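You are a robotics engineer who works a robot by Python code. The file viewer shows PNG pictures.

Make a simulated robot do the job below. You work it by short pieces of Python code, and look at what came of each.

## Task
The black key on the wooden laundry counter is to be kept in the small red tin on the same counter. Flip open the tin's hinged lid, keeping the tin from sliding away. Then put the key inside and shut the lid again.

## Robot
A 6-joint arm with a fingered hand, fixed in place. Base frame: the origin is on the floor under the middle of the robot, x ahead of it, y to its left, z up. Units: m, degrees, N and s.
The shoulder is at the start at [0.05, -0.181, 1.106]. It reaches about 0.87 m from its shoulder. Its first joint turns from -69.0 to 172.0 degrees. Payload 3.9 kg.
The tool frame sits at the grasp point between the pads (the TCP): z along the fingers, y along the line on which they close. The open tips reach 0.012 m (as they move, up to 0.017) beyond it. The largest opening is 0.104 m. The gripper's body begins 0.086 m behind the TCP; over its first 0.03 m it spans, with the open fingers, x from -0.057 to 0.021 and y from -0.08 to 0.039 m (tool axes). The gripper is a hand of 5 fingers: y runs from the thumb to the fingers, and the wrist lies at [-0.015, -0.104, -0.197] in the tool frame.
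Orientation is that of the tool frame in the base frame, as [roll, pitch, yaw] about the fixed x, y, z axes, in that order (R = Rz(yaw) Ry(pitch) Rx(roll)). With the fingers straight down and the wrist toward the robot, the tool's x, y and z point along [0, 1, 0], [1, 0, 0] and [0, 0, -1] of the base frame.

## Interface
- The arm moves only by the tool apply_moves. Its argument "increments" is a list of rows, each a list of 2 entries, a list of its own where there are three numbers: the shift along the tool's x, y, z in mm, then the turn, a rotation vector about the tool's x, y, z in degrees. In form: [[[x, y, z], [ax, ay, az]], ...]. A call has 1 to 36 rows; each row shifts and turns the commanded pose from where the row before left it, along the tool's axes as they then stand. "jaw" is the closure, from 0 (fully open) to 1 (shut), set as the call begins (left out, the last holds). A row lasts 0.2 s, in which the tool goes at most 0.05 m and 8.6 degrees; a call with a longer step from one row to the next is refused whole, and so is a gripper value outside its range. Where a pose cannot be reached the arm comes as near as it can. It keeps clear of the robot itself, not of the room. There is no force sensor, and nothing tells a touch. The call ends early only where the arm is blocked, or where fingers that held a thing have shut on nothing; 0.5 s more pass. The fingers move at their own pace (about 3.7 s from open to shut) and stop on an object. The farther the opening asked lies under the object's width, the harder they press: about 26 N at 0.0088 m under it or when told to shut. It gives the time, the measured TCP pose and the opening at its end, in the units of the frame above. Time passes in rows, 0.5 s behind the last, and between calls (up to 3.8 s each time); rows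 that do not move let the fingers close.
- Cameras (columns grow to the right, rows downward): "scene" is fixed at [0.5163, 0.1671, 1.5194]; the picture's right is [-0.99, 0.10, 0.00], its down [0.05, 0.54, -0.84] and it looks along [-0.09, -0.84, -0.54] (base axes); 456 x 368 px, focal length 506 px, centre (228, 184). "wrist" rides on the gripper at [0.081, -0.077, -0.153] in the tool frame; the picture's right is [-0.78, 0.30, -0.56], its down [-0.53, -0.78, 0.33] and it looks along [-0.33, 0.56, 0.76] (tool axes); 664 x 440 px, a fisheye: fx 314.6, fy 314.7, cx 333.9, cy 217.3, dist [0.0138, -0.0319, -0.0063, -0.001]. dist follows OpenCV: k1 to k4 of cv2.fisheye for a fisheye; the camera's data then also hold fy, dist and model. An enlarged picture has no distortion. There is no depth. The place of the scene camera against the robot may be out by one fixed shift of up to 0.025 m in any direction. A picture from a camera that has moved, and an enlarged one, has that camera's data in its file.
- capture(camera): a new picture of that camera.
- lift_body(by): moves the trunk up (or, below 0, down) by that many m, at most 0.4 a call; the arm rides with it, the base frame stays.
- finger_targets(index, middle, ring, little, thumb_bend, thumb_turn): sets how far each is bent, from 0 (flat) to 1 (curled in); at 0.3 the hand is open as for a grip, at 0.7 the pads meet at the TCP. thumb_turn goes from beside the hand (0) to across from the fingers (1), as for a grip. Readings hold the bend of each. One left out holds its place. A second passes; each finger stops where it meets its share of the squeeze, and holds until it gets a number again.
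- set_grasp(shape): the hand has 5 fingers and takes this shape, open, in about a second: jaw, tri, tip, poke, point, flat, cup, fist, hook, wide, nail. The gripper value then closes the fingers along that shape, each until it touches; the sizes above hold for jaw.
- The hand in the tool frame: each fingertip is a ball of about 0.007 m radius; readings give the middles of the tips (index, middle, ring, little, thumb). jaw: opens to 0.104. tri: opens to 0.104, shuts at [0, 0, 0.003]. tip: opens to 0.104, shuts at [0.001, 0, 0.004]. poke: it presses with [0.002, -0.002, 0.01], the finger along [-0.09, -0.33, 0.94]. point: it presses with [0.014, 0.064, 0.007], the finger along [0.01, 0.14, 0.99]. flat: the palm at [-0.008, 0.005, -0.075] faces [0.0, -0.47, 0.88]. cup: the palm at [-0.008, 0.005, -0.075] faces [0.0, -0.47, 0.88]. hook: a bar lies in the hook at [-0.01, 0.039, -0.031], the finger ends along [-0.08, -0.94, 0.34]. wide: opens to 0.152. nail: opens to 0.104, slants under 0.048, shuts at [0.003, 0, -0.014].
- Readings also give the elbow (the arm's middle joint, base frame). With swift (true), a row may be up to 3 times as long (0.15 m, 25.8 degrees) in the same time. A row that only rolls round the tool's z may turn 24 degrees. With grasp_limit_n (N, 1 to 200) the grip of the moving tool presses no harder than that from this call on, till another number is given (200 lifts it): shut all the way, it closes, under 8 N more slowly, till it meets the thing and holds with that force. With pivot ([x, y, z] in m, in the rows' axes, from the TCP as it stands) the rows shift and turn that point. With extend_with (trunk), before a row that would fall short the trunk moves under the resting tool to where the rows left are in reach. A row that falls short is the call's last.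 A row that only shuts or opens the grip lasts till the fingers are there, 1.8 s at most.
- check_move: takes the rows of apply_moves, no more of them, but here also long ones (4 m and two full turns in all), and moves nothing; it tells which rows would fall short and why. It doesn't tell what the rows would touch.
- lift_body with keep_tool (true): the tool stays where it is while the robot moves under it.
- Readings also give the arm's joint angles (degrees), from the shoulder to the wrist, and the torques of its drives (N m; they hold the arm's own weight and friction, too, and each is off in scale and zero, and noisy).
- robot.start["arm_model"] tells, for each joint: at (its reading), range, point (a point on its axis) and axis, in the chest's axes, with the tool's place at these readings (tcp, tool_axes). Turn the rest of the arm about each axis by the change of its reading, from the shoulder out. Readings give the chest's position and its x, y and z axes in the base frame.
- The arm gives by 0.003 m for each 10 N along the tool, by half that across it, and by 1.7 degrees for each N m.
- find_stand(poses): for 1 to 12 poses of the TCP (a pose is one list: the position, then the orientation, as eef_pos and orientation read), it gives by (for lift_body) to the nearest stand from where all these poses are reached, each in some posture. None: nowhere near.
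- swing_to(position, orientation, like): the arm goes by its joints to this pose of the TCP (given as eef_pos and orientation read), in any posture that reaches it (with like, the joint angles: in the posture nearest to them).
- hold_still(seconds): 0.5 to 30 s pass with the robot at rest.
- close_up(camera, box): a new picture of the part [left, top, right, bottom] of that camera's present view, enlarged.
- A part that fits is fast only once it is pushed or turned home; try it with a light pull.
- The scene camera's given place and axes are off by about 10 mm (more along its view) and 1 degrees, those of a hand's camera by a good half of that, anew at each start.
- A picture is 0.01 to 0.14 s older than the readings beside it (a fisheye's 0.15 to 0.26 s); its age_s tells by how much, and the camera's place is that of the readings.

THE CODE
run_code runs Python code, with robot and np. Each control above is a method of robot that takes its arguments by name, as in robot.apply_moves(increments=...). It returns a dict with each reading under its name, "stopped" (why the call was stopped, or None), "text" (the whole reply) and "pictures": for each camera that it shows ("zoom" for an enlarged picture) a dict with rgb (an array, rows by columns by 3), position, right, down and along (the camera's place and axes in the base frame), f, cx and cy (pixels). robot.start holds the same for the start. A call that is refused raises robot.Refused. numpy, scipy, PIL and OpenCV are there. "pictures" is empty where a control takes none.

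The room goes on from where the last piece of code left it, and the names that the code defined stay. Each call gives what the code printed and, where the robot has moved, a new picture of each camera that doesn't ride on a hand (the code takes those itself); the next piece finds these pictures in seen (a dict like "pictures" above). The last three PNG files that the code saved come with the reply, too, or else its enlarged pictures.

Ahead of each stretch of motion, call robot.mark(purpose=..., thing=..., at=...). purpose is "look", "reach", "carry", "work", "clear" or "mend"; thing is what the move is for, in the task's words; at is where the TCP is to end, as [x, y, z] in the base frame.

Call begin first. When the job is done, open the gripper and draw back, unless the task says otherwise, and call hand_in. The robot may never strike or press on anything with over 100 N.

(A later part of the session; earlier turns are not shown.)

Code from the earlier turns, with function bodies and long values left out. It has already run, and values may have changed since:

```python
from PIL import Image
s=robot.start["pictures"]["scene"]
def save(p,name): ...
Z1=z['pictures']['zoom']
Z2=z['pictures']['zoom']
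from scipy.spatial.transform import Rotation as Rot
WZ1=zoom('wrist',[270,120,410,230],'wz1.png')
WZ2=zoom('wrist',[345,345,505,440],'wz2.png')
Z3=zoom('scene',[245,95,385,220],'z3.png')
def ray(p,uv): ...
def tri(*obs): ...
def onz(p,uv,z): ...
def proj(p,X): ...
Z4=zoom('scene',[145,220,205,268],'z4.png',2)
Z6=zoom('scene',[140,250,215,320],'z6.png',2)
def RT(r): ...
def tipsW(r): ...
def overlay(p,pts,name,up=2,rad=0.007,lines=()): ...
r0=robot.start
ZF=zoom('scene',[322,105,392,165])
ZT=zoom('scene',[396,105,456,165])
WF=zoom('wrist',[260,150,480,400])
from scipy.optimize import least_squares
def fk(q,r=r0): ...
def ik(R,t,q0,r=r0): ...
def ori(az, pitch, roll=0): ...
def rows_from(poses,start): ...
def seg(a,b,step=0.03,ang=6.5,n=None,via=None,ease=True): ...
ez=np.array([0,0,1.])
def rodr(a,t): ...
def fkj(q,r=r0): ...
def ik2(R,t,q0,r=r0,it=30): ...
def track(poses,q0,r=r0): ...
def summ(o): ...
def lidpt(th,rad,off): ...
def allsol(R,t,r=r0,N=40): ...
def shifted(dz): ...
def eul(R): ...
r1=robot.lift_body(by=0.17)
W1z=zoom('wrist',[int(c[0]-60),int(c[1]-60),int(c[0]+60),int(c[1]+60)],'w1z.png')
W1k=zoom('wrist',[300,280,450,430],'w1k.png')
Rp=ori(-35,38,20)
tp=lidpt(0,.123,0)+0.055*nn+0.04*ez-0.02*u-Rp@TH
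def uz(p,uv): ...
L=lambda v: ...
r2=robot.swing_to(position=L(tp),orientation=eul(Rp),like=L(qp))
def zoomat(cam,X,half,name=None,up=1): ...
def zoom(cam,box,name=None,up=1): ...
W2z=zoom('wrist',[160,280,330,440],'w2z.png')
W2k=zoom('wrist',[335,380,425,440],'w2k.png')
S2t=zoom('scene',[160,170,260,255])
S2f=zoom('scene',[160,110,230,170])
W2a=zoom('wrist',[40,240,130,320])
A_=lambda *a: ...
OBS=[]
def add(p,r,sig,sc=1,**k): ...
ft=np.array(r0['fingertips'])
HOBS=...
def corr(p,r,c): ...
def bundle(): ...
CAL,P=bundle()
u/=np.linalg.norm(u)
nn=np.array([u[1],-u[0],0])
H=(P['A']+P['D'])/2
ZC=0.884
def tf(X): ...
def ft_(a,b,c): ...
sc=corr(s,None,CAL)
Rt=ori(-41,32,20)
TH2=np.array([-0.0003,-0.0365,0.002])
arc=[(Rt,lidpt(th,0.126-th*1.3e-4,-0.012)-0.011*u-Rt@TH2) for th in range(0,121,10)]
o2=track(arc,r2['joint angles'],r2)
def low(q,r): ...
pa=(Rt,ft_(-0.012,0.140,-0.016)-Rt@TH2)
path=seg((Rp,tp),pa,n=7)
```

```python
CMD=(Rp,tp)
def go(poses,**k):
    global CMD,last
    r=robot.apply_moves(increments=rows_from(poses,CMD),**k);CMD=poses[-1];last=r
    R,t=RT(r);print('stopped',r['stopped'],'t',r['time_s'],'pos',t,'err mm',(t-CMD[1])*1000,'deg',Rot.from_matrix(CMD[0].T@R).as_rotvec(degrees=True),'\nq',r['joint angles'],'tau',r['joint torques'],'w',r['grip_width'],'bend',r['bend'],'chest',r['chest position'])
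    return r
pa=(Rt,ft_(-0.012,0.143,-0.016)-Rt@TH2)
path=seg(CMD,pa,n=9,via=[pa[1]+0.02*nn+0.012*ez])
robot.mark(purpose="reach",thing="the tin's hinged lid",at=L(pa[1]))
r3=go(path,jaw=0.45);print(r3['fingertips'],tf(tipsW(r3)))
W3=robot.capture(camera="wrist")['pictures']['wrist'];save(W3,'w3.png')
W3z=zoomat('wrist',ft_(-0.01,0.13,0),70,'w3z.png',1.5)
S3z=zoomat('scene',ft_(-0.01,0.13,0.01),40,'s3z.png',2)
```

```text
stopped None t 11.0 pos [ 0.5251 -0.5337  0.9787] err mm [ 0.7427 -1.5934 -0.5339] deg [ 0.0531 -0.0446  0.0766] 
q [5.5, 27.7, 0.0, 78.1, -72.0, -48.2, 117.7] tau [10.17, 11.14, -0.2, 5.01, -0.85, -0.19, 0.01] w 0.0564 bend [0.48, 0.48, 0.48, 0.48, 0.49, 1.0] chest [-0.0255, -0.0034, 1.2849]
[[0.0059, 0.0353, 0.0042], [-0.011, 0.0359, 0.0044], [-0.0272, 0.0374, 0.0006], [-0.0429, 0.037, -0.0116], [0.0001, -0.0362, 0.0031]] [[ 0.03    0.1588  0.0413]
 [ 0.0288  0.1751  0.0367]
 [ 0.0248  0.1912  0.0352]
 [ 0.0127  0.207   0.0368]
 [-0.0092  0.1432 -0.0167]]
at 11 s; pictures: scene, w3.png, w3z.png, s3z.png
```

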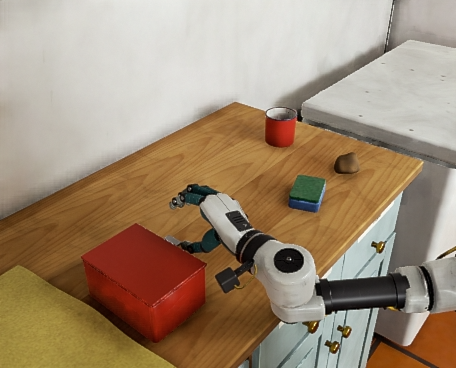

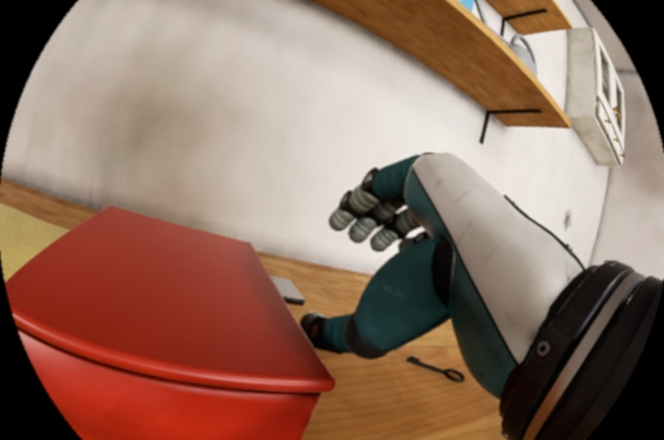

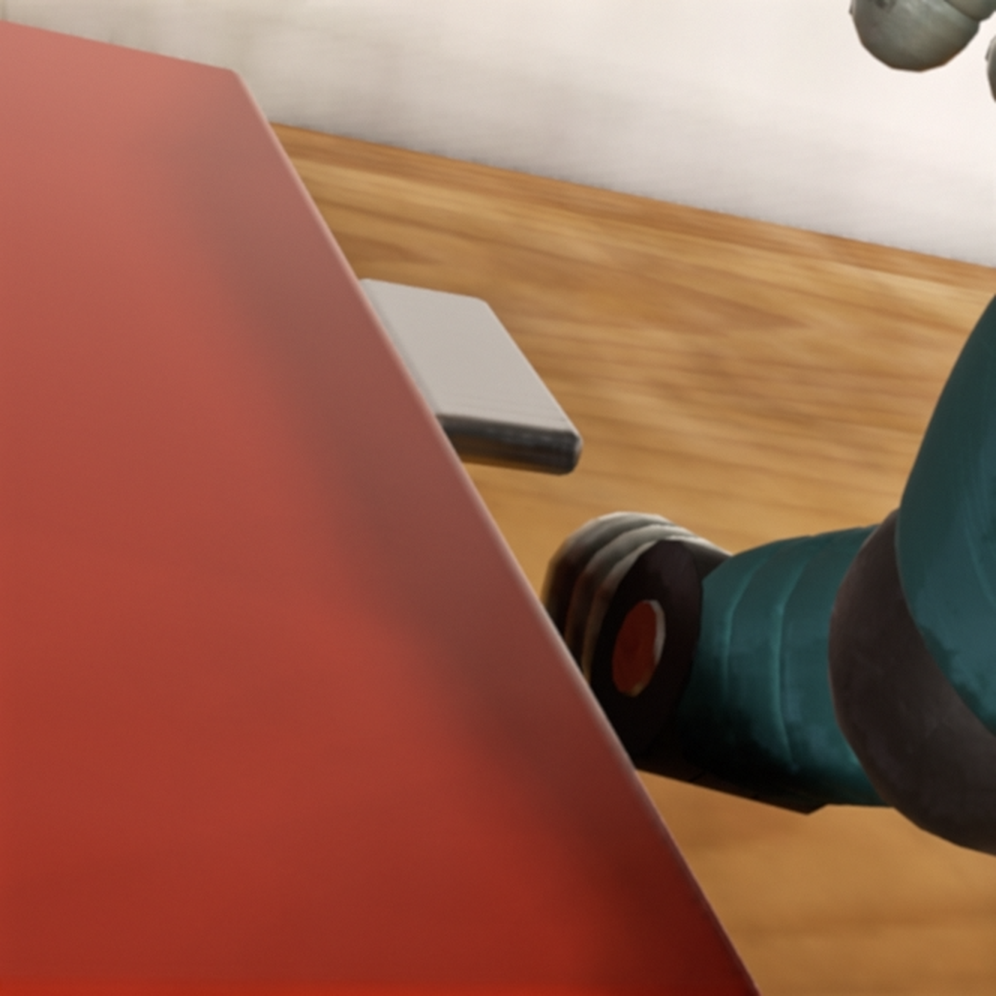

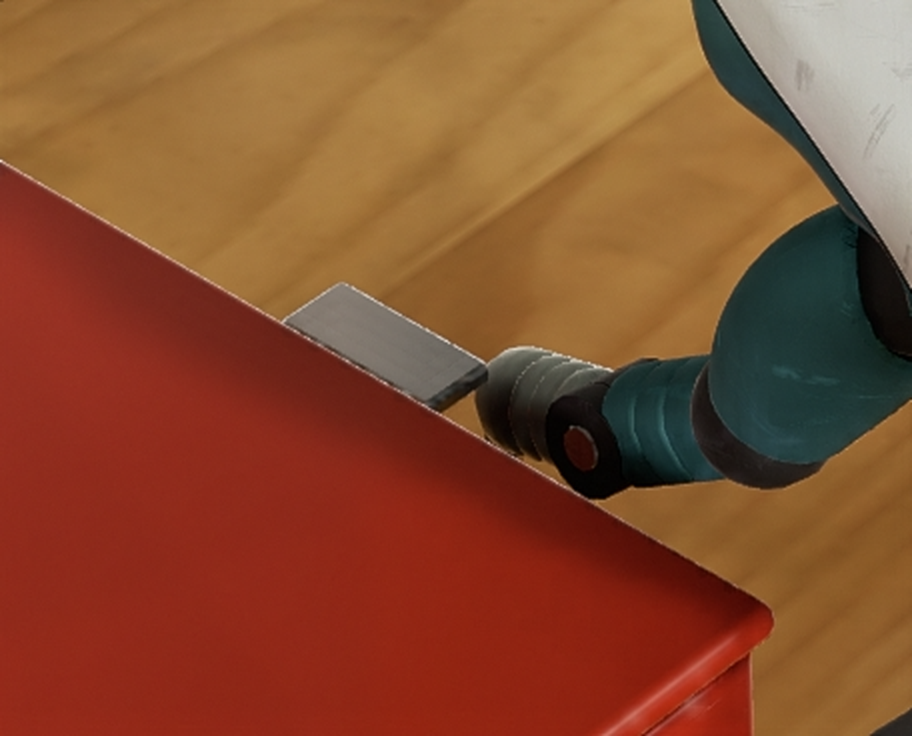

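```python
W3k=zoomat('wrist',P['kring']/2+P['ktip']/2,42,'w3k.png')
w=corr(W3z,r3,CAL);sc3=corr(S3z,None,CAL)
print('t3',proj(w,P['t3'])*1.5,'t2',proj(w,P['t2'])*1.5,'B',proj(w,P['B'])*1.5)
X,e=tri((w,(638,648)/np.float64(1.5)),(sc3,(580/2,448/2)));R,t=RT(r3);print('pin',tf(X),e,R.T@(X-t))
X,e=tri((w,A_(572,470)/1.5),(sc3,(486/2,380/2)));print('tab bottom',tf(X),e)
print('tip',proj(w,tipsW(r3)[4])*1.5,proj(sc3,tipsW(r3)[4])*2)
print([proj(corr(W3k,r3,CAL),P[k]) for k in ['ktip','kring','kb1','kb2']])
```

```text
t3 [573.2623 401.3769] t2 [474.8452 268.6537] B [226.2666  50.9572]
pin [-0.0271  0.1376 -0.0103] [0.0003, 0.0003] [ 0.0055 -0.0422 -0.015 ]
tab bottom [-0.0109  0.1351 -0.0039] [0.0, 0.0]
tip [606.3762 611.8767] [520.5135 415.881 ]
[array([140.6253, 205.0968]), array([456.17  , 342.1378]), array([160.0973, 178.3901]), array([217.0942, 210.5824])]
at 11 s; pictures: w3k.png
```

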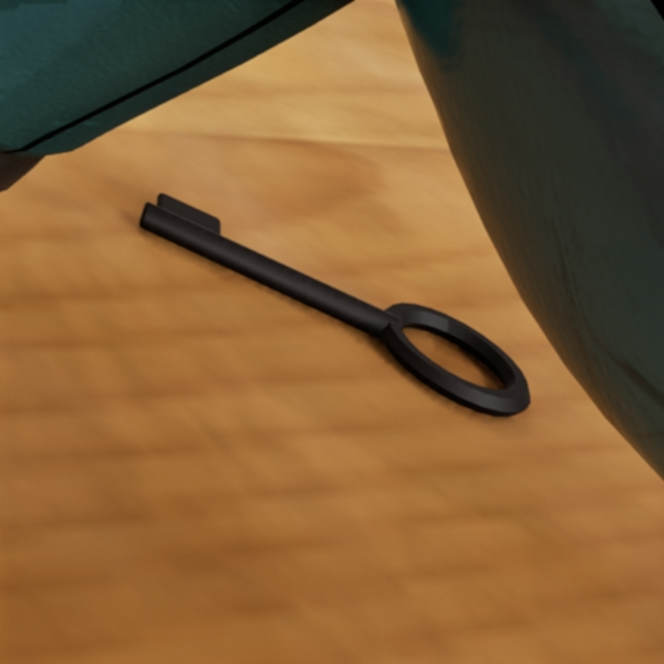

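```python
add(W3z,r3,3,1.5,t3=(577,432),t2=(485,298),B=(236,71))
add(W3k,r3,3,ktip=(144,214),kring=(456,357),kb1=(161,194),kb2=(219,221))
HOBS+=[(S3z,r3,0,'pin3',A_(580,448)/2,2),(W3z,r3,1,'pin3',A_(638,648)/1.5,3),(S3z,r3,0,np.array(r3['fingertips'][4]),A_(527,401)/2,5)]
CAL,P=bundle()
for k in ['A','B','C','D','t2','t3','ktip','kring']: print(k,tf(P[k]))
R,t=RT(r3);print('pin',tf(R@P['pin3']+t))
print(tri((corr(Z1,None,CAL),(240,351)),(corr(WZ1,r0,CAL),(101,286))))
```

```text
rms 0.6655643507772936 2.2604635315807777 cal [ 0.0034  0.0037 -0.0152 -0.0058  0.0017 -0.0056 -0.0004 -0.0014  0.0016
  0.0068 -0.0114 -0.001 ]
A [ 0.69   -0.4823  0.9659] [0.0011 0.0012 0.001 ]
B [ 0.6048 -0.5658  0.9659] [0.0008 0.0013 0.0008]
C [ 0.4869 -0.4424  0.9662] [0.0008 0.0011 0.001 ]
D [ 0.5716 -0.3607  0.9659] [0.0009 0.0011 0.001 ]
cloth [ 0.8245 -0.5663  0.8866] [0.0023 0.0019 0.0022]
kb1 [ 0.4521 -0.6862  0.8837] [0.0005 0.0021 0.0014]
kb2 [ 0.4406 -0.6872  0.8834] [0.0005 0.0021 0.0014]
kring [ 0.3983 -0.6769  0.8842] [0.0006 0.0016 0.0012]
ktip [ 0.4543 -0.675   0.8835] [0.0005 0.0017 0.0012]
mug [ 0.2573 -1.0032  0.9635] [0.0014 0.0068 0.0048]
sponge [ 0.25   -0.7254  0.9124] [0.0016 0.0058 0.0051]
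t2 [ 0.5468 -0.5254  0.9656] [0.0005 0.001  0.0007]
t3 [ 0.5257 -0.503   0.9659] [0.0005 0.0009 0.0007]
dip [ 0.0142  0.0525 -0.0122] [0.0007 0.0004 0.0007]
pin3 [ 0.0069 -0.0432 -0.0175] [0.0012 0.0006 0.0019]
pip [ 0.0164  0.0436 -0.0362] [0.0007 0.0004 0.0007]
tip_pin [ 0.0096 -0.0531 -0.0195] [0.0007 0.0004 0.0008]
A [ 0.0844 -0.0002  0.0009]
B [0.0856 0.119  0.0009]
C [-0.085   0.1185  0.0012]
D [-0.0853  0.0008  0.0009]
t2 [0.0162 0.1329 0.0006]
t3 [-0.0145  0.1325  0.0009]
ktip [ 0.06    0.3032 -0.0815]
kring [ 0.0226  0.3449 -0.0808]
pin [-0.0297  0.1362 -0.0094]
(array([ 0.5742, -0.3647,  0.8821]), [0.0008, 0.0008])
at 11 s; pictures: none, as the robot has not moved
```

```python
H[2]=0.962;ZC=0.8815
TH3=np.array(r3['fingertips'][4])
off=RT(r3)[1]-CMD[1]
def tp_(X,R=None):
    R=Rt if R is None else R
    return (R,X-R@TH3-0.5*off)
rad=lambda th:0.126-th*1.25e-4
path=[tp_(ft_(-0.007,0.136,-0.0135)),tp_(ft_(-0.005,0.129,-0.013)),tp_(ft_(-0.005,0.126,-0.0105))]+[tp_(lidpt(th,rad(th),-0.008)-0.005*u) for th in [0.5,3,6,10,14,18]]
robot.mark(purpose="work",thing="the tin's hinged lid",at=L(path[-1][1]))
r4=go(path);print(tf(tipsW(r4))[4])
def tinlines(th):
    c=[ft_(-0.085,0,0.004),ft_(0.085,0,0.004)];f=[lidpt(th,0.1185,0.004)-0.085*u,lidpt(th,0.1185,0.004)+0.085*u]
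    return [(c[0],c[1]),(c[0],f[0]),(c[1],f[1]),(f[0],f[1])]
S4=zoom('scene',[70,200,230,350],'s4.png',2)
W4=robot.capture(camera="wrist")['pictures']['wrist'];save(W4,'w4.png')
Image.blend(Image.fromarray(Z1['rgb']),Image.fromarray(S4['rgb']),0.5).resize((912,736),Image.LANCZOS).save('bl.png')
```

```text
stopped None t 13.3 pos [ 0.5429 -0.5213  1.0239] err mm [-1.3484 -1.3195  0.539 ] deg [ 0.0531 -0.0446  0.0766] 
q [9.5, 26.3, 0.0, 82.9, -66.5, -49.6, 106.6] tau [11.14, 10.2, -0.09, 5.46, -0.83, -0.01, -0.03] w 0.0568 bend [0.48, 0.48, 0.48, 0.48, 0.48, 1.0] chest [-0.0253, -0.0034, 1.2849]
[-0.0058  0.1217  0.0315]
at 13 s; pictures: scene, s4.png, w4.png, bl.png
```

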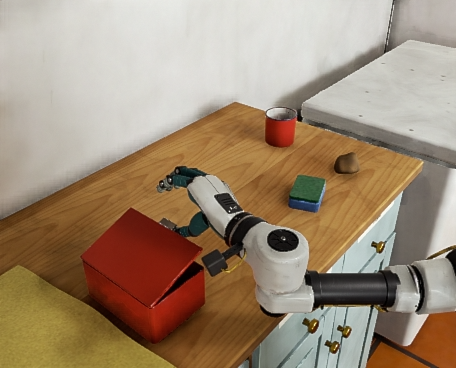

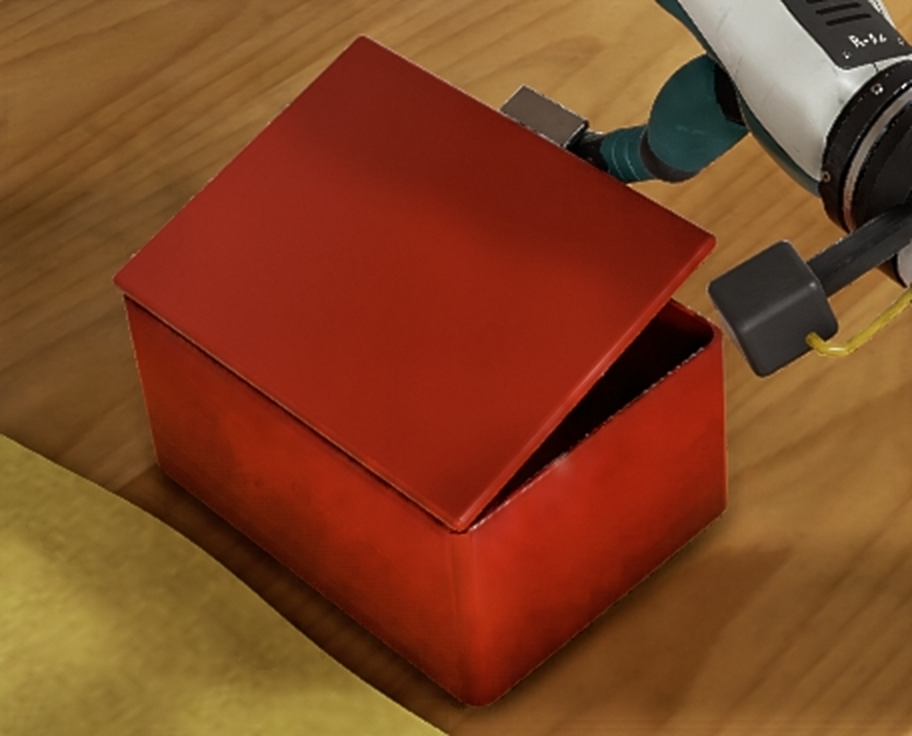

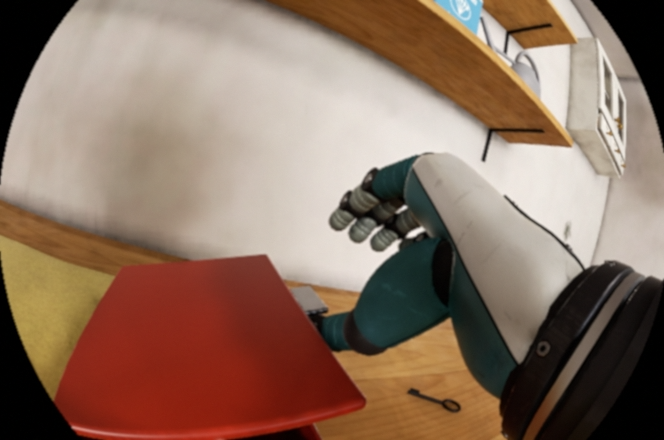

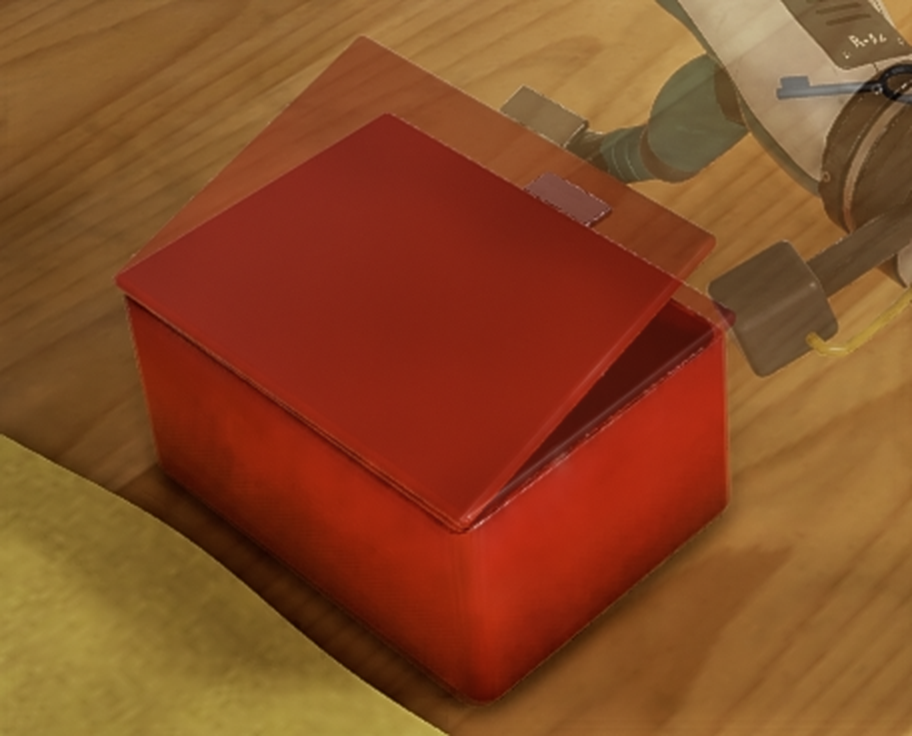

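```python
H=H-0.0015*nn
rad=lambda th:0.1255-(th-18)*1.25e-4
path=[tp_(lidpt(th,rad(th),-0.008)-0.005*u) for th in [22,27,32,38,44,50,56,62,67,72]]
robot.mark(purpose="work",thing="the tin's hinged lid",at=L(path[-1][1]))
r5=go(path);print(tf(tipsW(r5))[4])
S5=zoom('scene',[70,200,230,350])
S5b=zoom('scene',[30,130,260,350],'s5.png',2)
W5=robot.capture(camera="wrist")['pictures']['wrist'];save(W5,'w5.png')
Image.blend(Image.fromarray(S4['rgb']),Image.fromarray(S5['rgb']),0.5).resize((912,736),Image.LANCZOS).save('bl.png')
```

```text
stopped None t 16.5 pos [ 0.5993 -0.4694  1.103 ] err mm [-0.7204 -3.0314 -0.1944] deg [ 0.0531 -0.0446  0.0766] 
q [23.7, 16.6, 0.0, 83.8, -64.7, -51.9, 87.9] tau [14.8, 6.56, -0.02, 5.74, -0.94, 0.4, -0.02] w 0.0568 bend [0.48, 0.48, 0.48, 0.48, 0.5, 1.0] chest [-0.0246, -0.0036, 1.2838]
[-0.0042  0.0466  0.1106]
at 16 s; pictures: scene, s5.png, w5.png, bl.png
```

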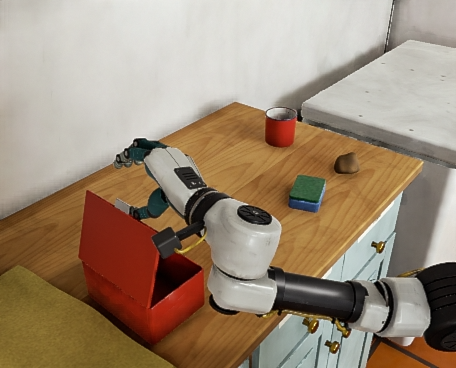

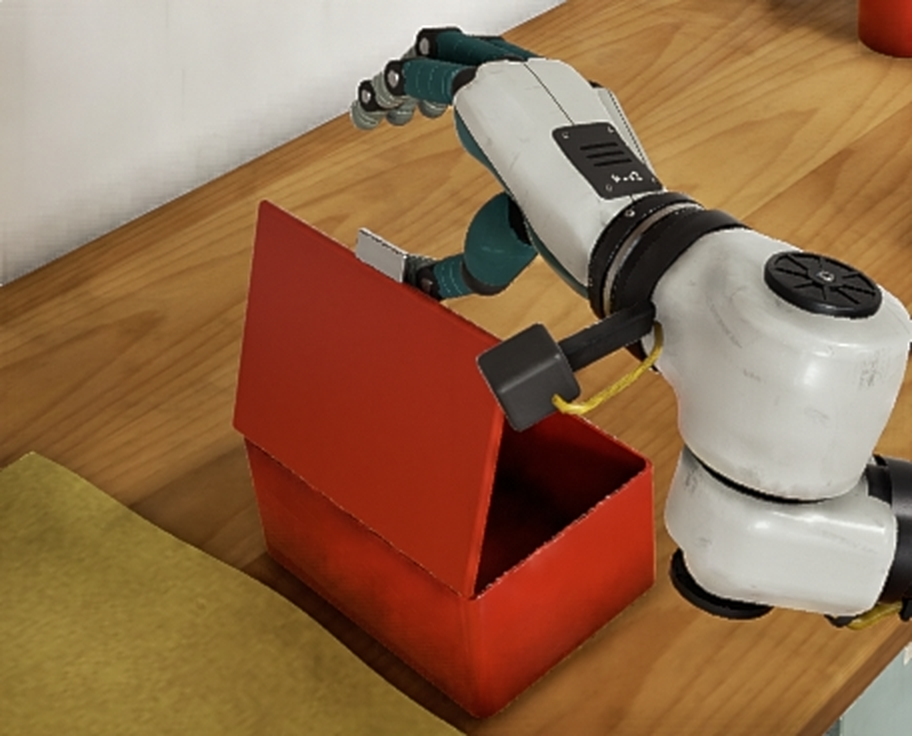

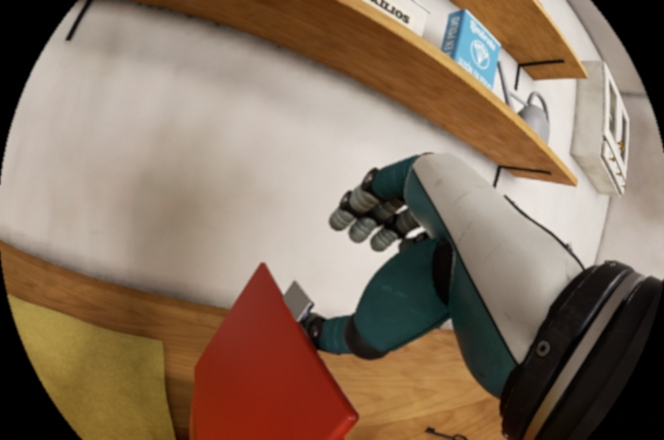

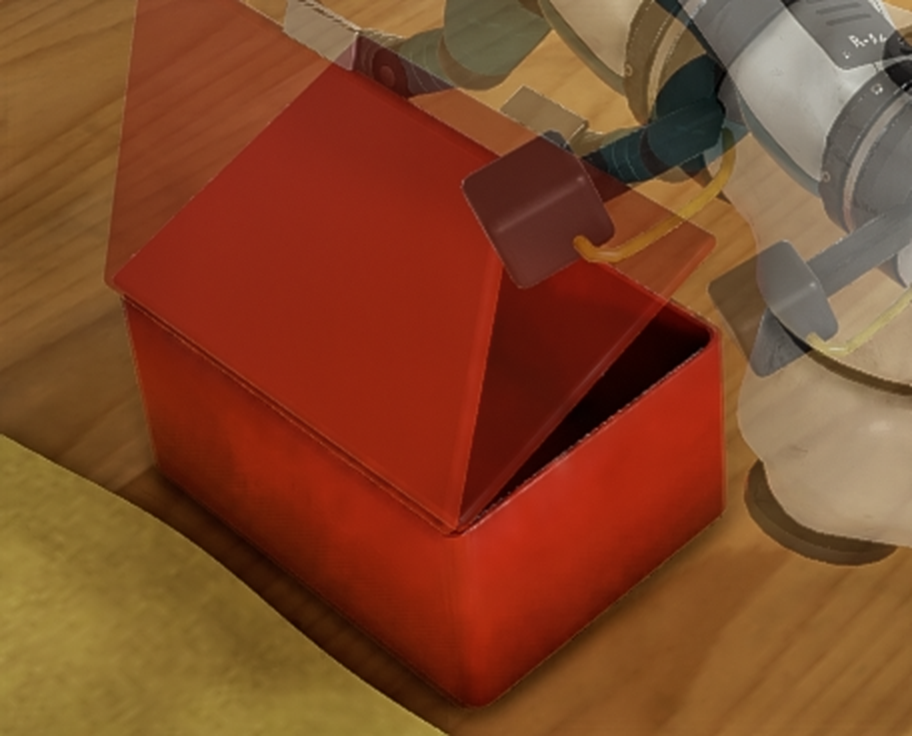

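```python
H=H-0.001*nn
path=[tp_(lidpt(th,rad(th),-0.008)-0.005*u) for th in [76,81,86,90,94,98,101]]
robot.mark(purpose="work",thing="the tin's hinged lid",at=L(path[-1][1]))
r6=go(path);print(tf(tipsW(r6))[4])
S6=zoom('scene',[70,200,230,350])
S6b=zoom('scene',[10,130,240,350],'s6.png',2)
W6=robot.capture(camera="wrist")['pictures']['wrist'];save(W6,'w6.png')
Image.blend(Image.fromarray(S5['rgb']),Image.fromarray(S6['rgb']),0.5).resize((912,736),Image.LANCZOS).save('bl.png')
```

```text
stopped None t 18.2 pos [ 0.6414 -0.4264  1.108 ] err mm [-1.4567 -1.2086  0.7351] deg [ 0.0531 -0.0446  0.0766] 
q [31.0, 9.5, 0.0, 74.9, -73.3, -51.0, 89.9] tau [17.05, 3.63, -0.05, 5.97, -0.99, 0.47, -0.01] w 0.0595 bend [0.48, 0.48, 0.48, 0.48, 0.46, 1.0] chest [-0.0247, -0.0035, 1.284]
[-0.005  -0.0114  0.1153]
at 18 s; pictures: scene, s6.png, w6.png, bl.png
```

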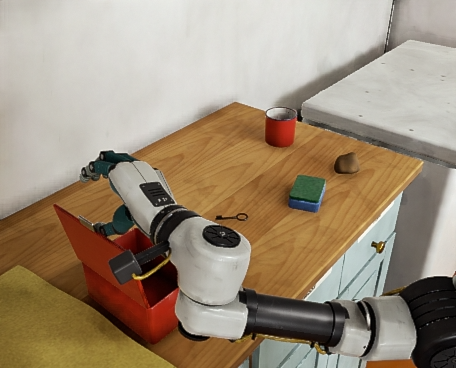

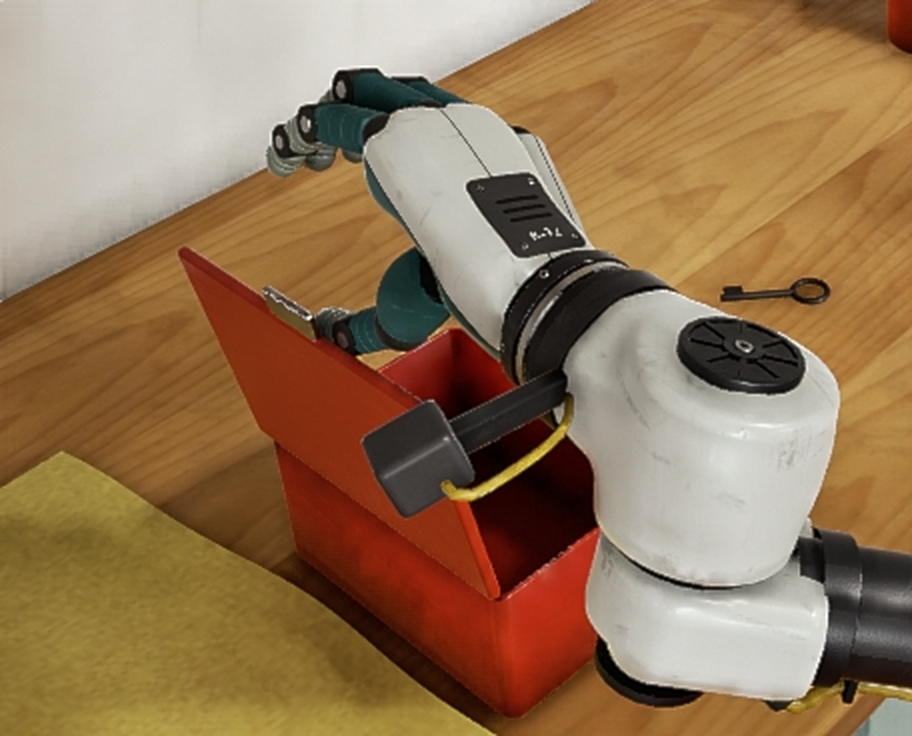

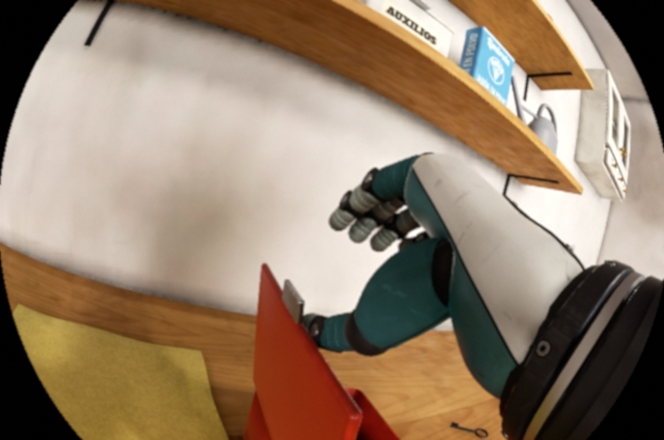

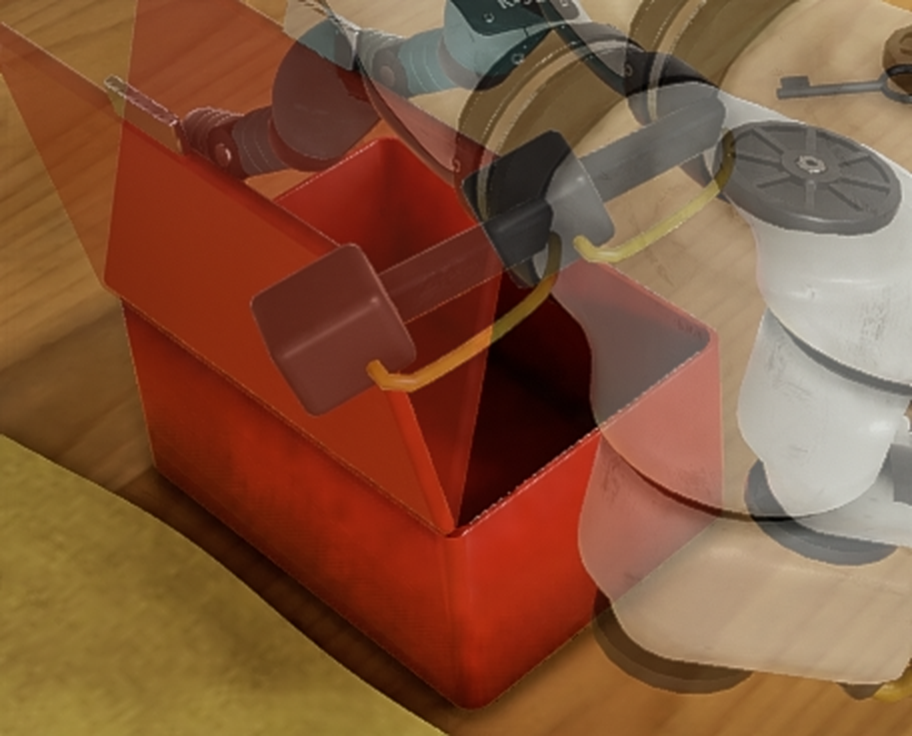

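```python
KR=P['kring'].copy()
Rk=ori(-75,90)
tk=np.array([KR[0],KR[1],ZC+0.0113])-Rk@[-0.002,0,0]
pre=(Rk,tk+[0,0,0.035])
p1=(Rt,CMD[1]+0.012*nn+0.002*ez)
path=[p1]+seg(p1,pre,via=[p1[1]+0.16*nn+0.03*ez,pre[1]+[0,0,0.13]],step=0.032)
o=track(path+[(Rk,tk)],r6['joint angles'],r6);print(len(path),summ(o),o[-1][0])
for (R,t),x in zip(path,o): print(tf(t+R@TH3),low(x[0],r6)[0],low(x[0],r6)[2],round(x[2],3))
print(robot.check_move(increments=rows_from(path+[(Rk,tk)],CMD))['text'])
for az in [-15,0,15,30]:
    Rd=ori(az,90);a=(Rd,ft_(0.01,0.06,0.06));b=(Rd,ft_(0.01,0.06,-0.06))
    pp=seg((Rk,tk),a,via=[tk+[0,0,0.16]])+seg(a,b)+seg(b,(Rd,ft_(0,0.04,0.16)))+[(Rd,ft_(0,-0.04,0.16))]
    oo=track(pp,o[-1][0],r6);print(az,summ(oo),[round(x[2],3) for x in oo][::3])
```

```text
15 err 0.0001 minsv 0.030 margin 33 [ 10.9367  50.426    0.      72.2941  15.7335 -72.0984  67.2906]
[-0.0058 -0.0024  0.1168] [-0.204  -0.0207  1.0356] [-0.1514 -0.0797  0.1905] -0.091
[-0.0071  0.0181  0.1209] [-0.2057 -0.012   1.0532] [-0.148  -0.0606  0.2018] -0.096
[-0.0085  0.0431  0.1244] [-0.2066  0.0015  1.0731] [-0.1432 -0.0372  0.2137] -0.104
[-0.0097  0.072   0.1264] [-0.206   0.0205  1.0929] [-0.1367 -0.0101  0.2249] -0.113
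[-0.0107  0.1037  0.1261] [-0.2039  0.0451  1.1104] [-0.1284  0.0198  0.2341] -0.121
[-0.0113  0.1374  0.1229] [-0.2006  0.0743  1.1237] [-0.1184  0.0517  0.2403] -0.115
[-0.0116  0.1717  0.1163] [-0.1967  0.1074  1.1317] [-0.1068  0.0846  0.2425] -0.096
[-0.0115  0.2056  0.106 ] [-0.1927  0.1428  1.1346] [-0.0937  0.1171  0.2402] -0.075
[-0.0111  0.2378  0.0919] [-0.1886  0.1789  1.1328] [-0.0797  0.1482  0.2328] -0.055
[-0.0105  0.2667  0.074 ] [-0.1835  0.2123  1.1276] [-0.0652  0.1765  0.2204] -0.039
[-0.0097  0.2911  0.0527] [-0.1755  0.2372  1.1195] [-0.0508  0.2003  0.2032] -0.03
[-0.009   0.3095  0.029 ] [-0.1629  0.2488  1.1089] [-0.037   0.2184  0.1824] -0.035
[-0.0085  0.3212  0.0048] [-0.1478  0.251   1.0965] [-0.0244  0.2303  0.1599] -0.047
[-0.0082  0.3269 -0.018 ] [-0.1329  0.2484  1.0836] [-0.0135  0.2361  0.1379] -0.057
[-0.0081  0.3281 -0.0373] [-0.1199  0.2436  1.0719] [-0.0047  0.2376  0.1188] -0.065
every row is in reach
fingertips at the last pose, as now bent (base frame): [[0.415, -0.709, 0.889], [0.399, -0.714, 0.889], [0.384, -0.719, 0.893], [0.369, -0.724, 0.905], [0.39, -0.642, 0.889]]
-15 err 0.0001 minsv 0.048 margin 20 [np.float64(-0.067), np.float64(-0.048), np.float64(-0.074), np.float64(-0.097), np.float64(-0.101), np.float64(-0.097), np.float64(-0.101), np.float64(-0.102), np.float64(-0.099)]
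0 err 0.0001 minsv 0.043 margin 20 [np.float64(-0.066), np.float64(-0.043), np.float64(-0.069), np.float64(-0.09), np.float64(-0.091), np.float64(-0.086), np.float64(-0.09), np.float64(-0.093), np.float64(-0.091)]
15 err 0.0001 minsv 0.038 margin 19 [np.float64(-0.067), np.float64(-0.039), np.float64(-0.053), np.float64(-0.079), np.float64(-0.081), np.float64(-0.076), np.float64(-0.064), np.float64(-0.078), np.float64(-0.081), np.float64(-0.069)]
30 err 0.0001 minsv 0.031 margin 16 [np.float64(-0.068), np.float64(-0.041), np.float64(-0.037), np.float64(-0.063), np.float64(-0.075), np.float64(-0.065), np.float64(-0.054), np.float64(-0.031), np.float64(-0.057), np.float64(-0.064), np.float64(-0.043)]
at 18 s; pictures: scene
```

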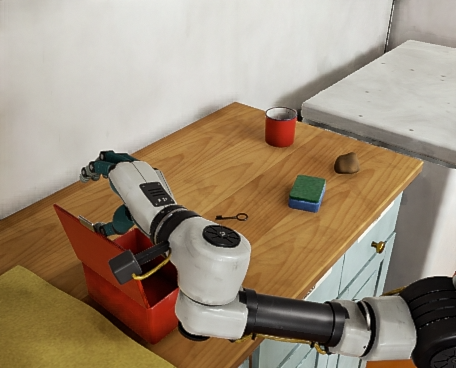

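```python
path=[p1]+seg(p1,pre,via=[p1[1]+0.16*nn+0.01*ez+0.015*u,pre[1]+[0,0,0.10]+0.02*u],step=0.030)
o=track(path,r6['joint angles'],r6);print(len(path),summ(o))
robot.mark(purpose="reach",thing="the black key",at=L(pre[1]))
r7=go(path,jaw=0.63);print(r7['fingertips'],tipsW(r7))
W7=robot.capture(camera="wrist")['pictures']['wrist'];save(W7,'w7.png')
KM=(P['kring']*0.7+P['ktip']*0.3)
W7z=zoomat('wrist',KM+[0,0,0.01],75,'w7z.png',1.5)
S7z=zoomat('scene',KM+[0,0,0.025],38,'s7z.png',2)
```

```text
15 err 0.0001 minsv 0.051 margin 34
stopped None t 22.4 pos [ 0.3979 -0.6766  0.9279] err mm [-2.3359 -0.1716  0.1   ] deg [-0.0999 -0.1001  0.0999] 
q [8.9, 55.3, 0.0, 79.0, 19.8, -77.3, 69.6] tau [10.2, 17.79, -0.13, 3.12, -1.53, 0.23, -0.03] w 0.0372 bend [0.55, 0.55, 0.55, 0.55, 0.56, 1.0] chest [-0.0265, -0.0048, 1.2836]
[[0.0065, 0.0259, 0.0037], [-0.0107, 0.026, 0.0043], [-0.0268, 0.0268, -0.0001], [-0.0437, 0.0294, -0.0117], [0.0001, -0.0271, 0.0029]] [[ 0.4108 -0.7     0.9242]
 [ 0.3942 -0.7045  0.9237]
 [ 0.3789 -0.7094  0.9281]
 [ 0.3632 -0.7162  0.9397]
 [ 0.391  -0.6504  0.925 ]]
at 22 s; pictures: scene, w7.png, w7z.png, s7z.png
```

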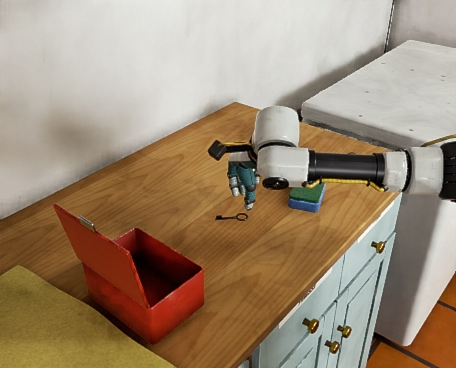

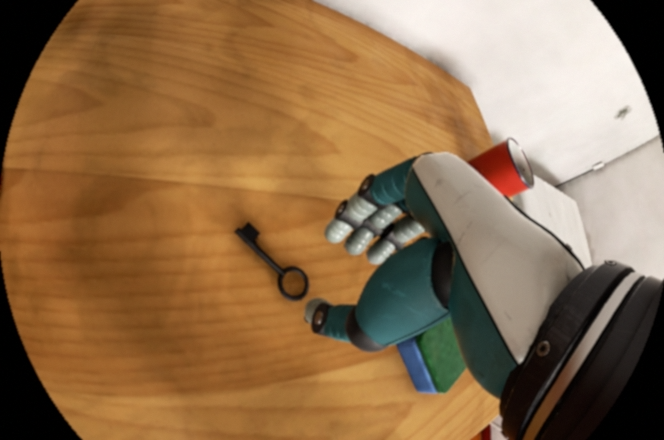

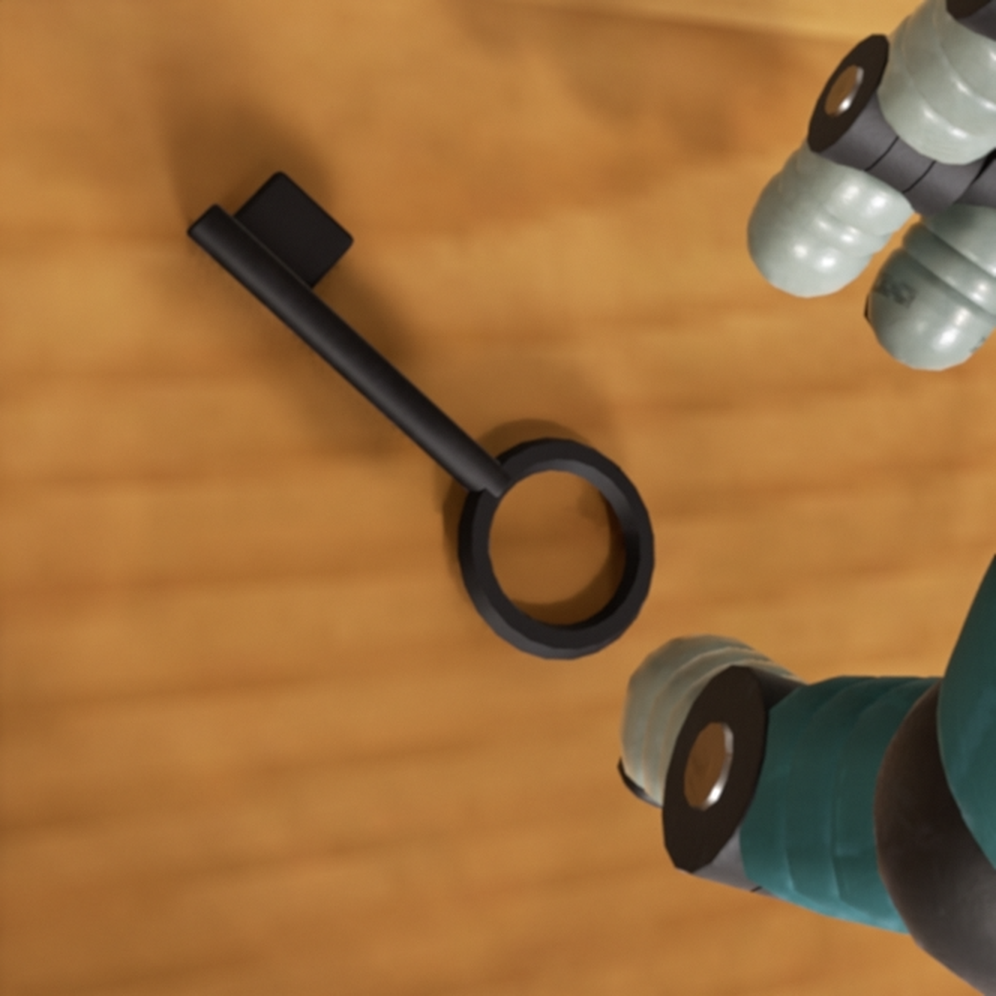

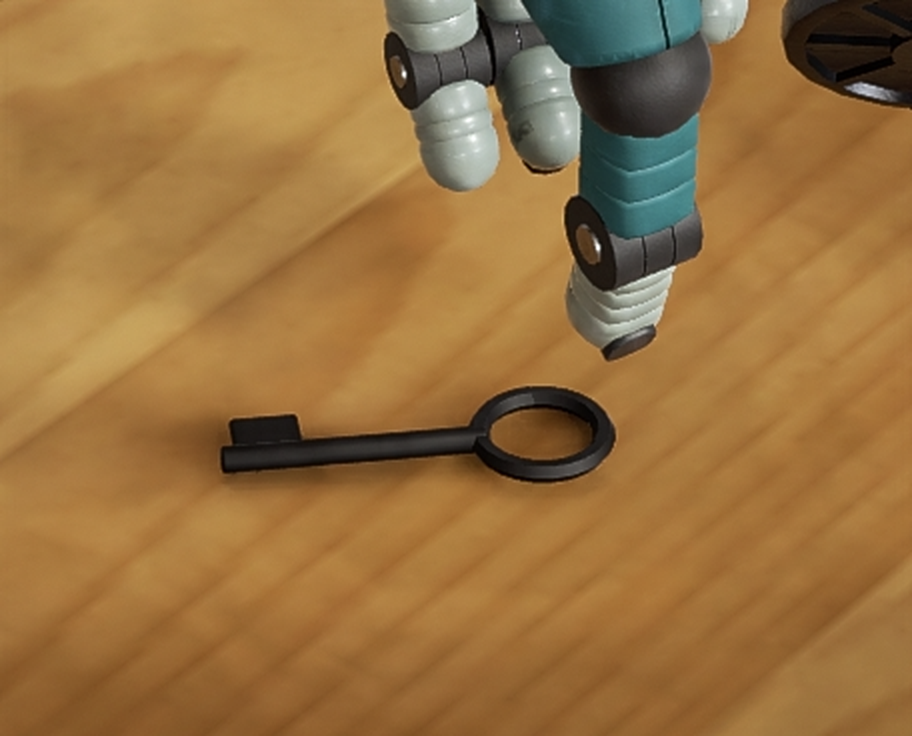

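```python
add(W7z,r7,2.5,1.5,ktip=(203,219),kring=(556,548),kb1=(280,172),kb2=(354,240))
add(S7z,None,1.5,2,ktip=(224,460),kring=(543,433))
f7=np.array(r7['fingertips'])
HOBS+=[(S7z,r7,0,f7[0],A_(461,153)/2,2),(S7z,r7,0,f7[1],A_(548,131)/2,2),(W7z,r7,1,f7[0],A_(808,236)/1.5,3),(W7z,r7,1,f7[1],A_(929,309)/1.5,3),
 (S7z,r7,0,'pin7',A_(589,244)/2,2),(W7z,r7,1,'pin7',A_(708,766)/1.5,3),(S7z,r7,0,'dip7',A_(399,71)/2,2),(W7z,r7,1,'dip7',A_(843,90)/1.5,3)]
CAL,P=bundle()
w=corr(W7z,r7,CAL);sc7=corr(S7z,None,CAL);R,t=RT(r7)
for n,a,b in [('ring',(556,548),(543,433)),('tip',(203,219),(224,460)),('index',(808,236),(461,153)),('middle',(929,309),(548,131))]:
    X,e=tri((w,A_(*a)/1.5),(sc7,A_(*b)/2));print(n,X,e,R.T@(X-t))
print('ring dia',np.linalg.norm(onz(sc7,(471/2,433/2),0.884)-onz(sc7,(616/2,433/2),0.884)),'shaft',26/2/sc7['f']*np.linalg.norm(P['ktip']-sc7['position']))
```

```text
rms 0.8618989428391338 3.157240506629705 cal [-0.0003 -0.0023 -0.0109  0.0025 -0.0057 -0.0057 -0.0019 -0.0019  0.0018
  0.003  -0.0044  0.0058]
A [ 0.6901 -0.4834  0.9663] [0.0011 0.001  0.0009]
B [ 0.6045 -0.5658  0.966 ] [0.0008 0.0011 0.0007]
C [ 0.487  -0.4426  0.9664] [0.0008 0.0009 0.0009]
D [ 0.5722 -0.3616  0.9665] [0.0009 0.0009 0.0009]
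cloth [ 0.8255 -0.5683  0.8862] [0.0023 0.0018 0.0022]
kb1 [ 0.4533 -0.6826  0.8839] [0.0003 0.0008 0.0008]
kb2 [ 0.442  -0.6832  0.8837] [0.0003 0.0008 0.0008]
kring [ 0.4002 -0.6736  0.8836] [0.0003 0.0007 0.0007]
ktip [ 0.4554 -0.6724  0.8831] [0.0003 0.0007 0.0007]
mug [ 0.255  -1.0093  0.9535] [0.0013 0.0068 0.0046]
sponge [ 0.2493 -0.7297  0.9044] [0.0016 0.0058 0.0051]
t2 [ 0.5468 -0.5258  0.9651] [0.0005 0.0008 0.0006]
t3 [ 0.5258 -0.5034  0.9652] [0.0004 0.0007 0.0005]
dip [ 0.013   0.0519 -0.012 ] [0.0006 0.0004 0.0006]
dip7 [ 0.0159  0.032  -0.0121] [0.0011 0.002  0.0022]
pin3 [ 0.0054 -0.0433 -0.0154] [0.0011 0.0005 0.0018]
pin7 [ 0.0093 -0.036  -0.018 ] [0.0007 0.0006 0.0011]
pip [ 0.0151  0.0431 -0.036 ] [0.0006 0.0004 0.0006]
tip_pin [ 0.0084 -0.0534 -0.0184] [0.0006 0.0004 0.0007]
ring [ 0.4003 -0.6735  0.8828] [0.0006, 0.0006] [ 0.0032 -0.0025  0.0451]
tip [ 0.4554 -0.6723  0.8828] [0.0002, 0.0002] [0.0568 0.0106 0.045 ]
index [ 0.4112 -0.6986  0.9255] [0.0001, 0.0001] [0.0072 0.0246 0.0024]
middle [ 0.3953 -0.7035  0.9256] [0.0, 0.0] [-0.0094  0.0254  0.0024]
ring dia 0.025044897290727453 shaft 0.004486523087409059
at 22 s; pictures: none, as the robot has not moved
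```

```python
ZC=0.8807
R,t=RT(r7)
d=R@np.array([0.0025+0.002,-0.0018+0.0005,0]);d[2]=0
tk=CMD[1]+d*0.9;tk[2]=0.8912
path=[(Rk,np.r_[CMD[1][:2]+(tk[:2]-CMD[1][:2])*a,z]) for a,z in [(0.35,0.919),(0.7,0.909),(1,0.900),(1,0.895),(1,0.8925),(1,0.8912)]]
robot.mark(purpose="reach",thing="the black key",at=L(tk))
r8=go(path);print(r8['fingertips'],tipsW(r8))
W8z=zoomat('wrist',KM+[0,0,0.005],70,'w8z.png',1.5)
S8z=zoomat('scene',KM+[0,0,0.012],32,'s8z.png',2)
```

```text
stopped None t 24.8 pos [ 0.4038 -0.6749  0.8922] err mm [-0.0488 -0.6437  1.    ] deg [-0.1    -0.0003  0.3   ] 
q [11.6, 49.6, 0.0, 73.2, 14.4, -73.4, 67.6] tau [9.87, 17.1, -0.1, 3.06, -1.07, 0.11, -0.13] w 0.0393 bend [0.56, 0.55, 0.55, 0.55, 0.55, 1.0] chest [-0.0266, -0.0043, 1.2836]
[[0.0069, 0.0258, 0.0033], [-0.0107, 0.026, 0.0043], [-0.0268, 0.0268, -0.0001], [-0.0437, 0.0294, -0.0117], [0.0001, -0.0271, 0.0029]] [[ 0.417  -0.6981  0.8889]
 [ 0.4    -0.7028  0.8879]
 [ 0.3847 -0.7076  0.8923]
 [ 0.369  -0.7144  0.904 ]
 [ 0.397  -0.6487  0.8893]]
at 25 s; pictures: scene, w8z.png, s8z.png
```

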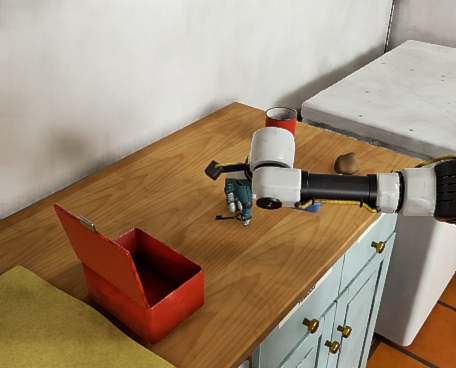

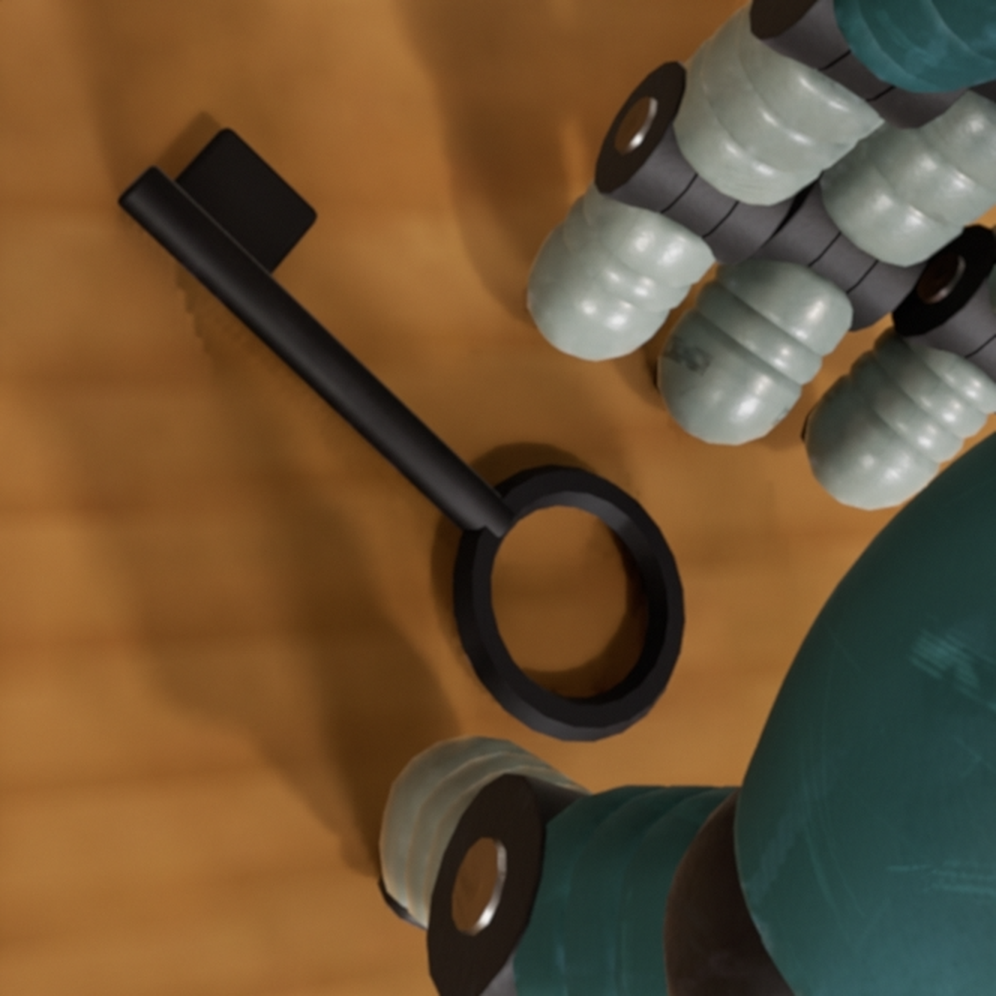

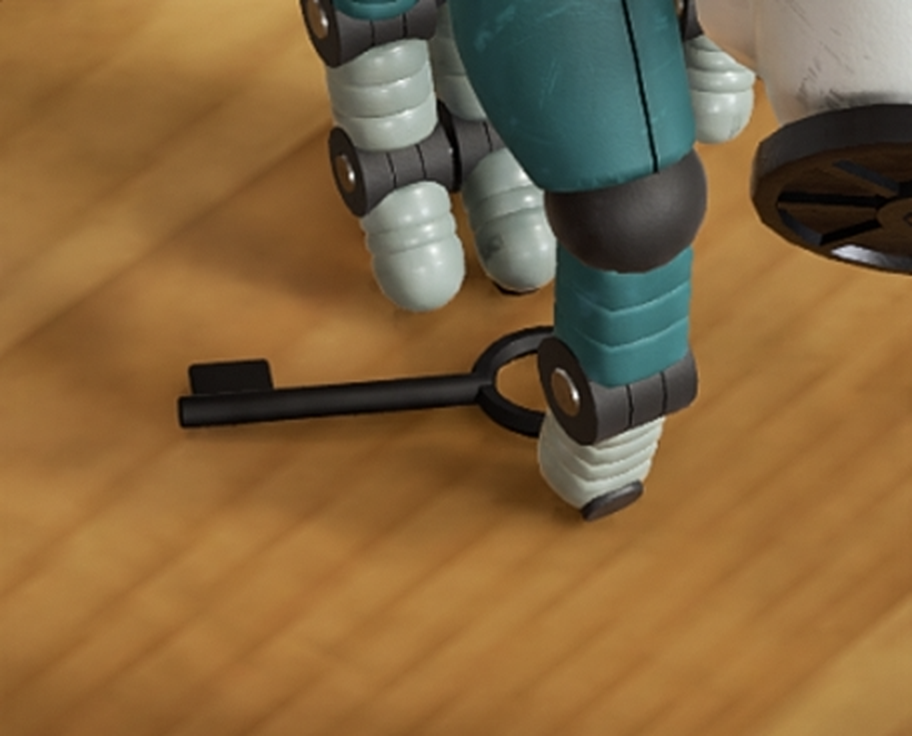

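```python
w=corr(W8z,r8,CAL);sc8=corr(S8z,None,CAL);R,t=RT(r8)
for n,a,pp,b in [('ring',(568,603),sc7,(543,433)),('tip',(137,185),sc8,(183,412)),('index',(593,296),sc8,(420,267)),('middle',(724,379),sc8,(522,247)),('thumbnail',(380,880),sc8,(586,518))]:
    X,e=tri((w,A_(*a)/1.5),(pp,A_(*b)/2));print(n,X,e,R.T@(X-t))
w7=corr(W7z,r7,CAL)
print(tri((w,A_(568,603)/1.5),(w7,A_(556,548)/1.5)),tri((w,A_(137,185)/1.5),(w7,A_(203,219)/1.5)))
a=zoomat('wrist',tipsW(r8)[1]+[0,0,-0.005],25,'a.png',1.2)
b=zoomat('wrist',tipsW(r8)[4]+[0,0,-0.005],25,'b.png',1.2)
```

```text
ring [ 0.3999 -0.6707  0.8852] [0.0002, 0.0002] [-0.0027 -0.005   0.007 ]
tip [ 0.4542 -0.6706  0.8841] [0.0011, 0.0011] [0.0498 0.0086 0.0081]
index [ 0.4178 -0.6904  0.8933] [0.0005, 0.0005] [ 0.0096  0.0186 -0.0011]
middle [ 0.402  -0.696   0.8918] [0.0005, 0.0005] [-0.0071  0.0199  0.0005]
thumbnail [ 0.3997 -0.641   0.8828] [0.0004, 0.0004] [ 0.0046 -0.0338  0.0093]
(array([ 0.4014, -0.6704,  0.8873]), [0.0011, 0.0011]) (array([ 0.4543, -0.6711,  0.8842]), [0.0014, 0.0014])
at 25 s; pictures: a.png, b.png
```

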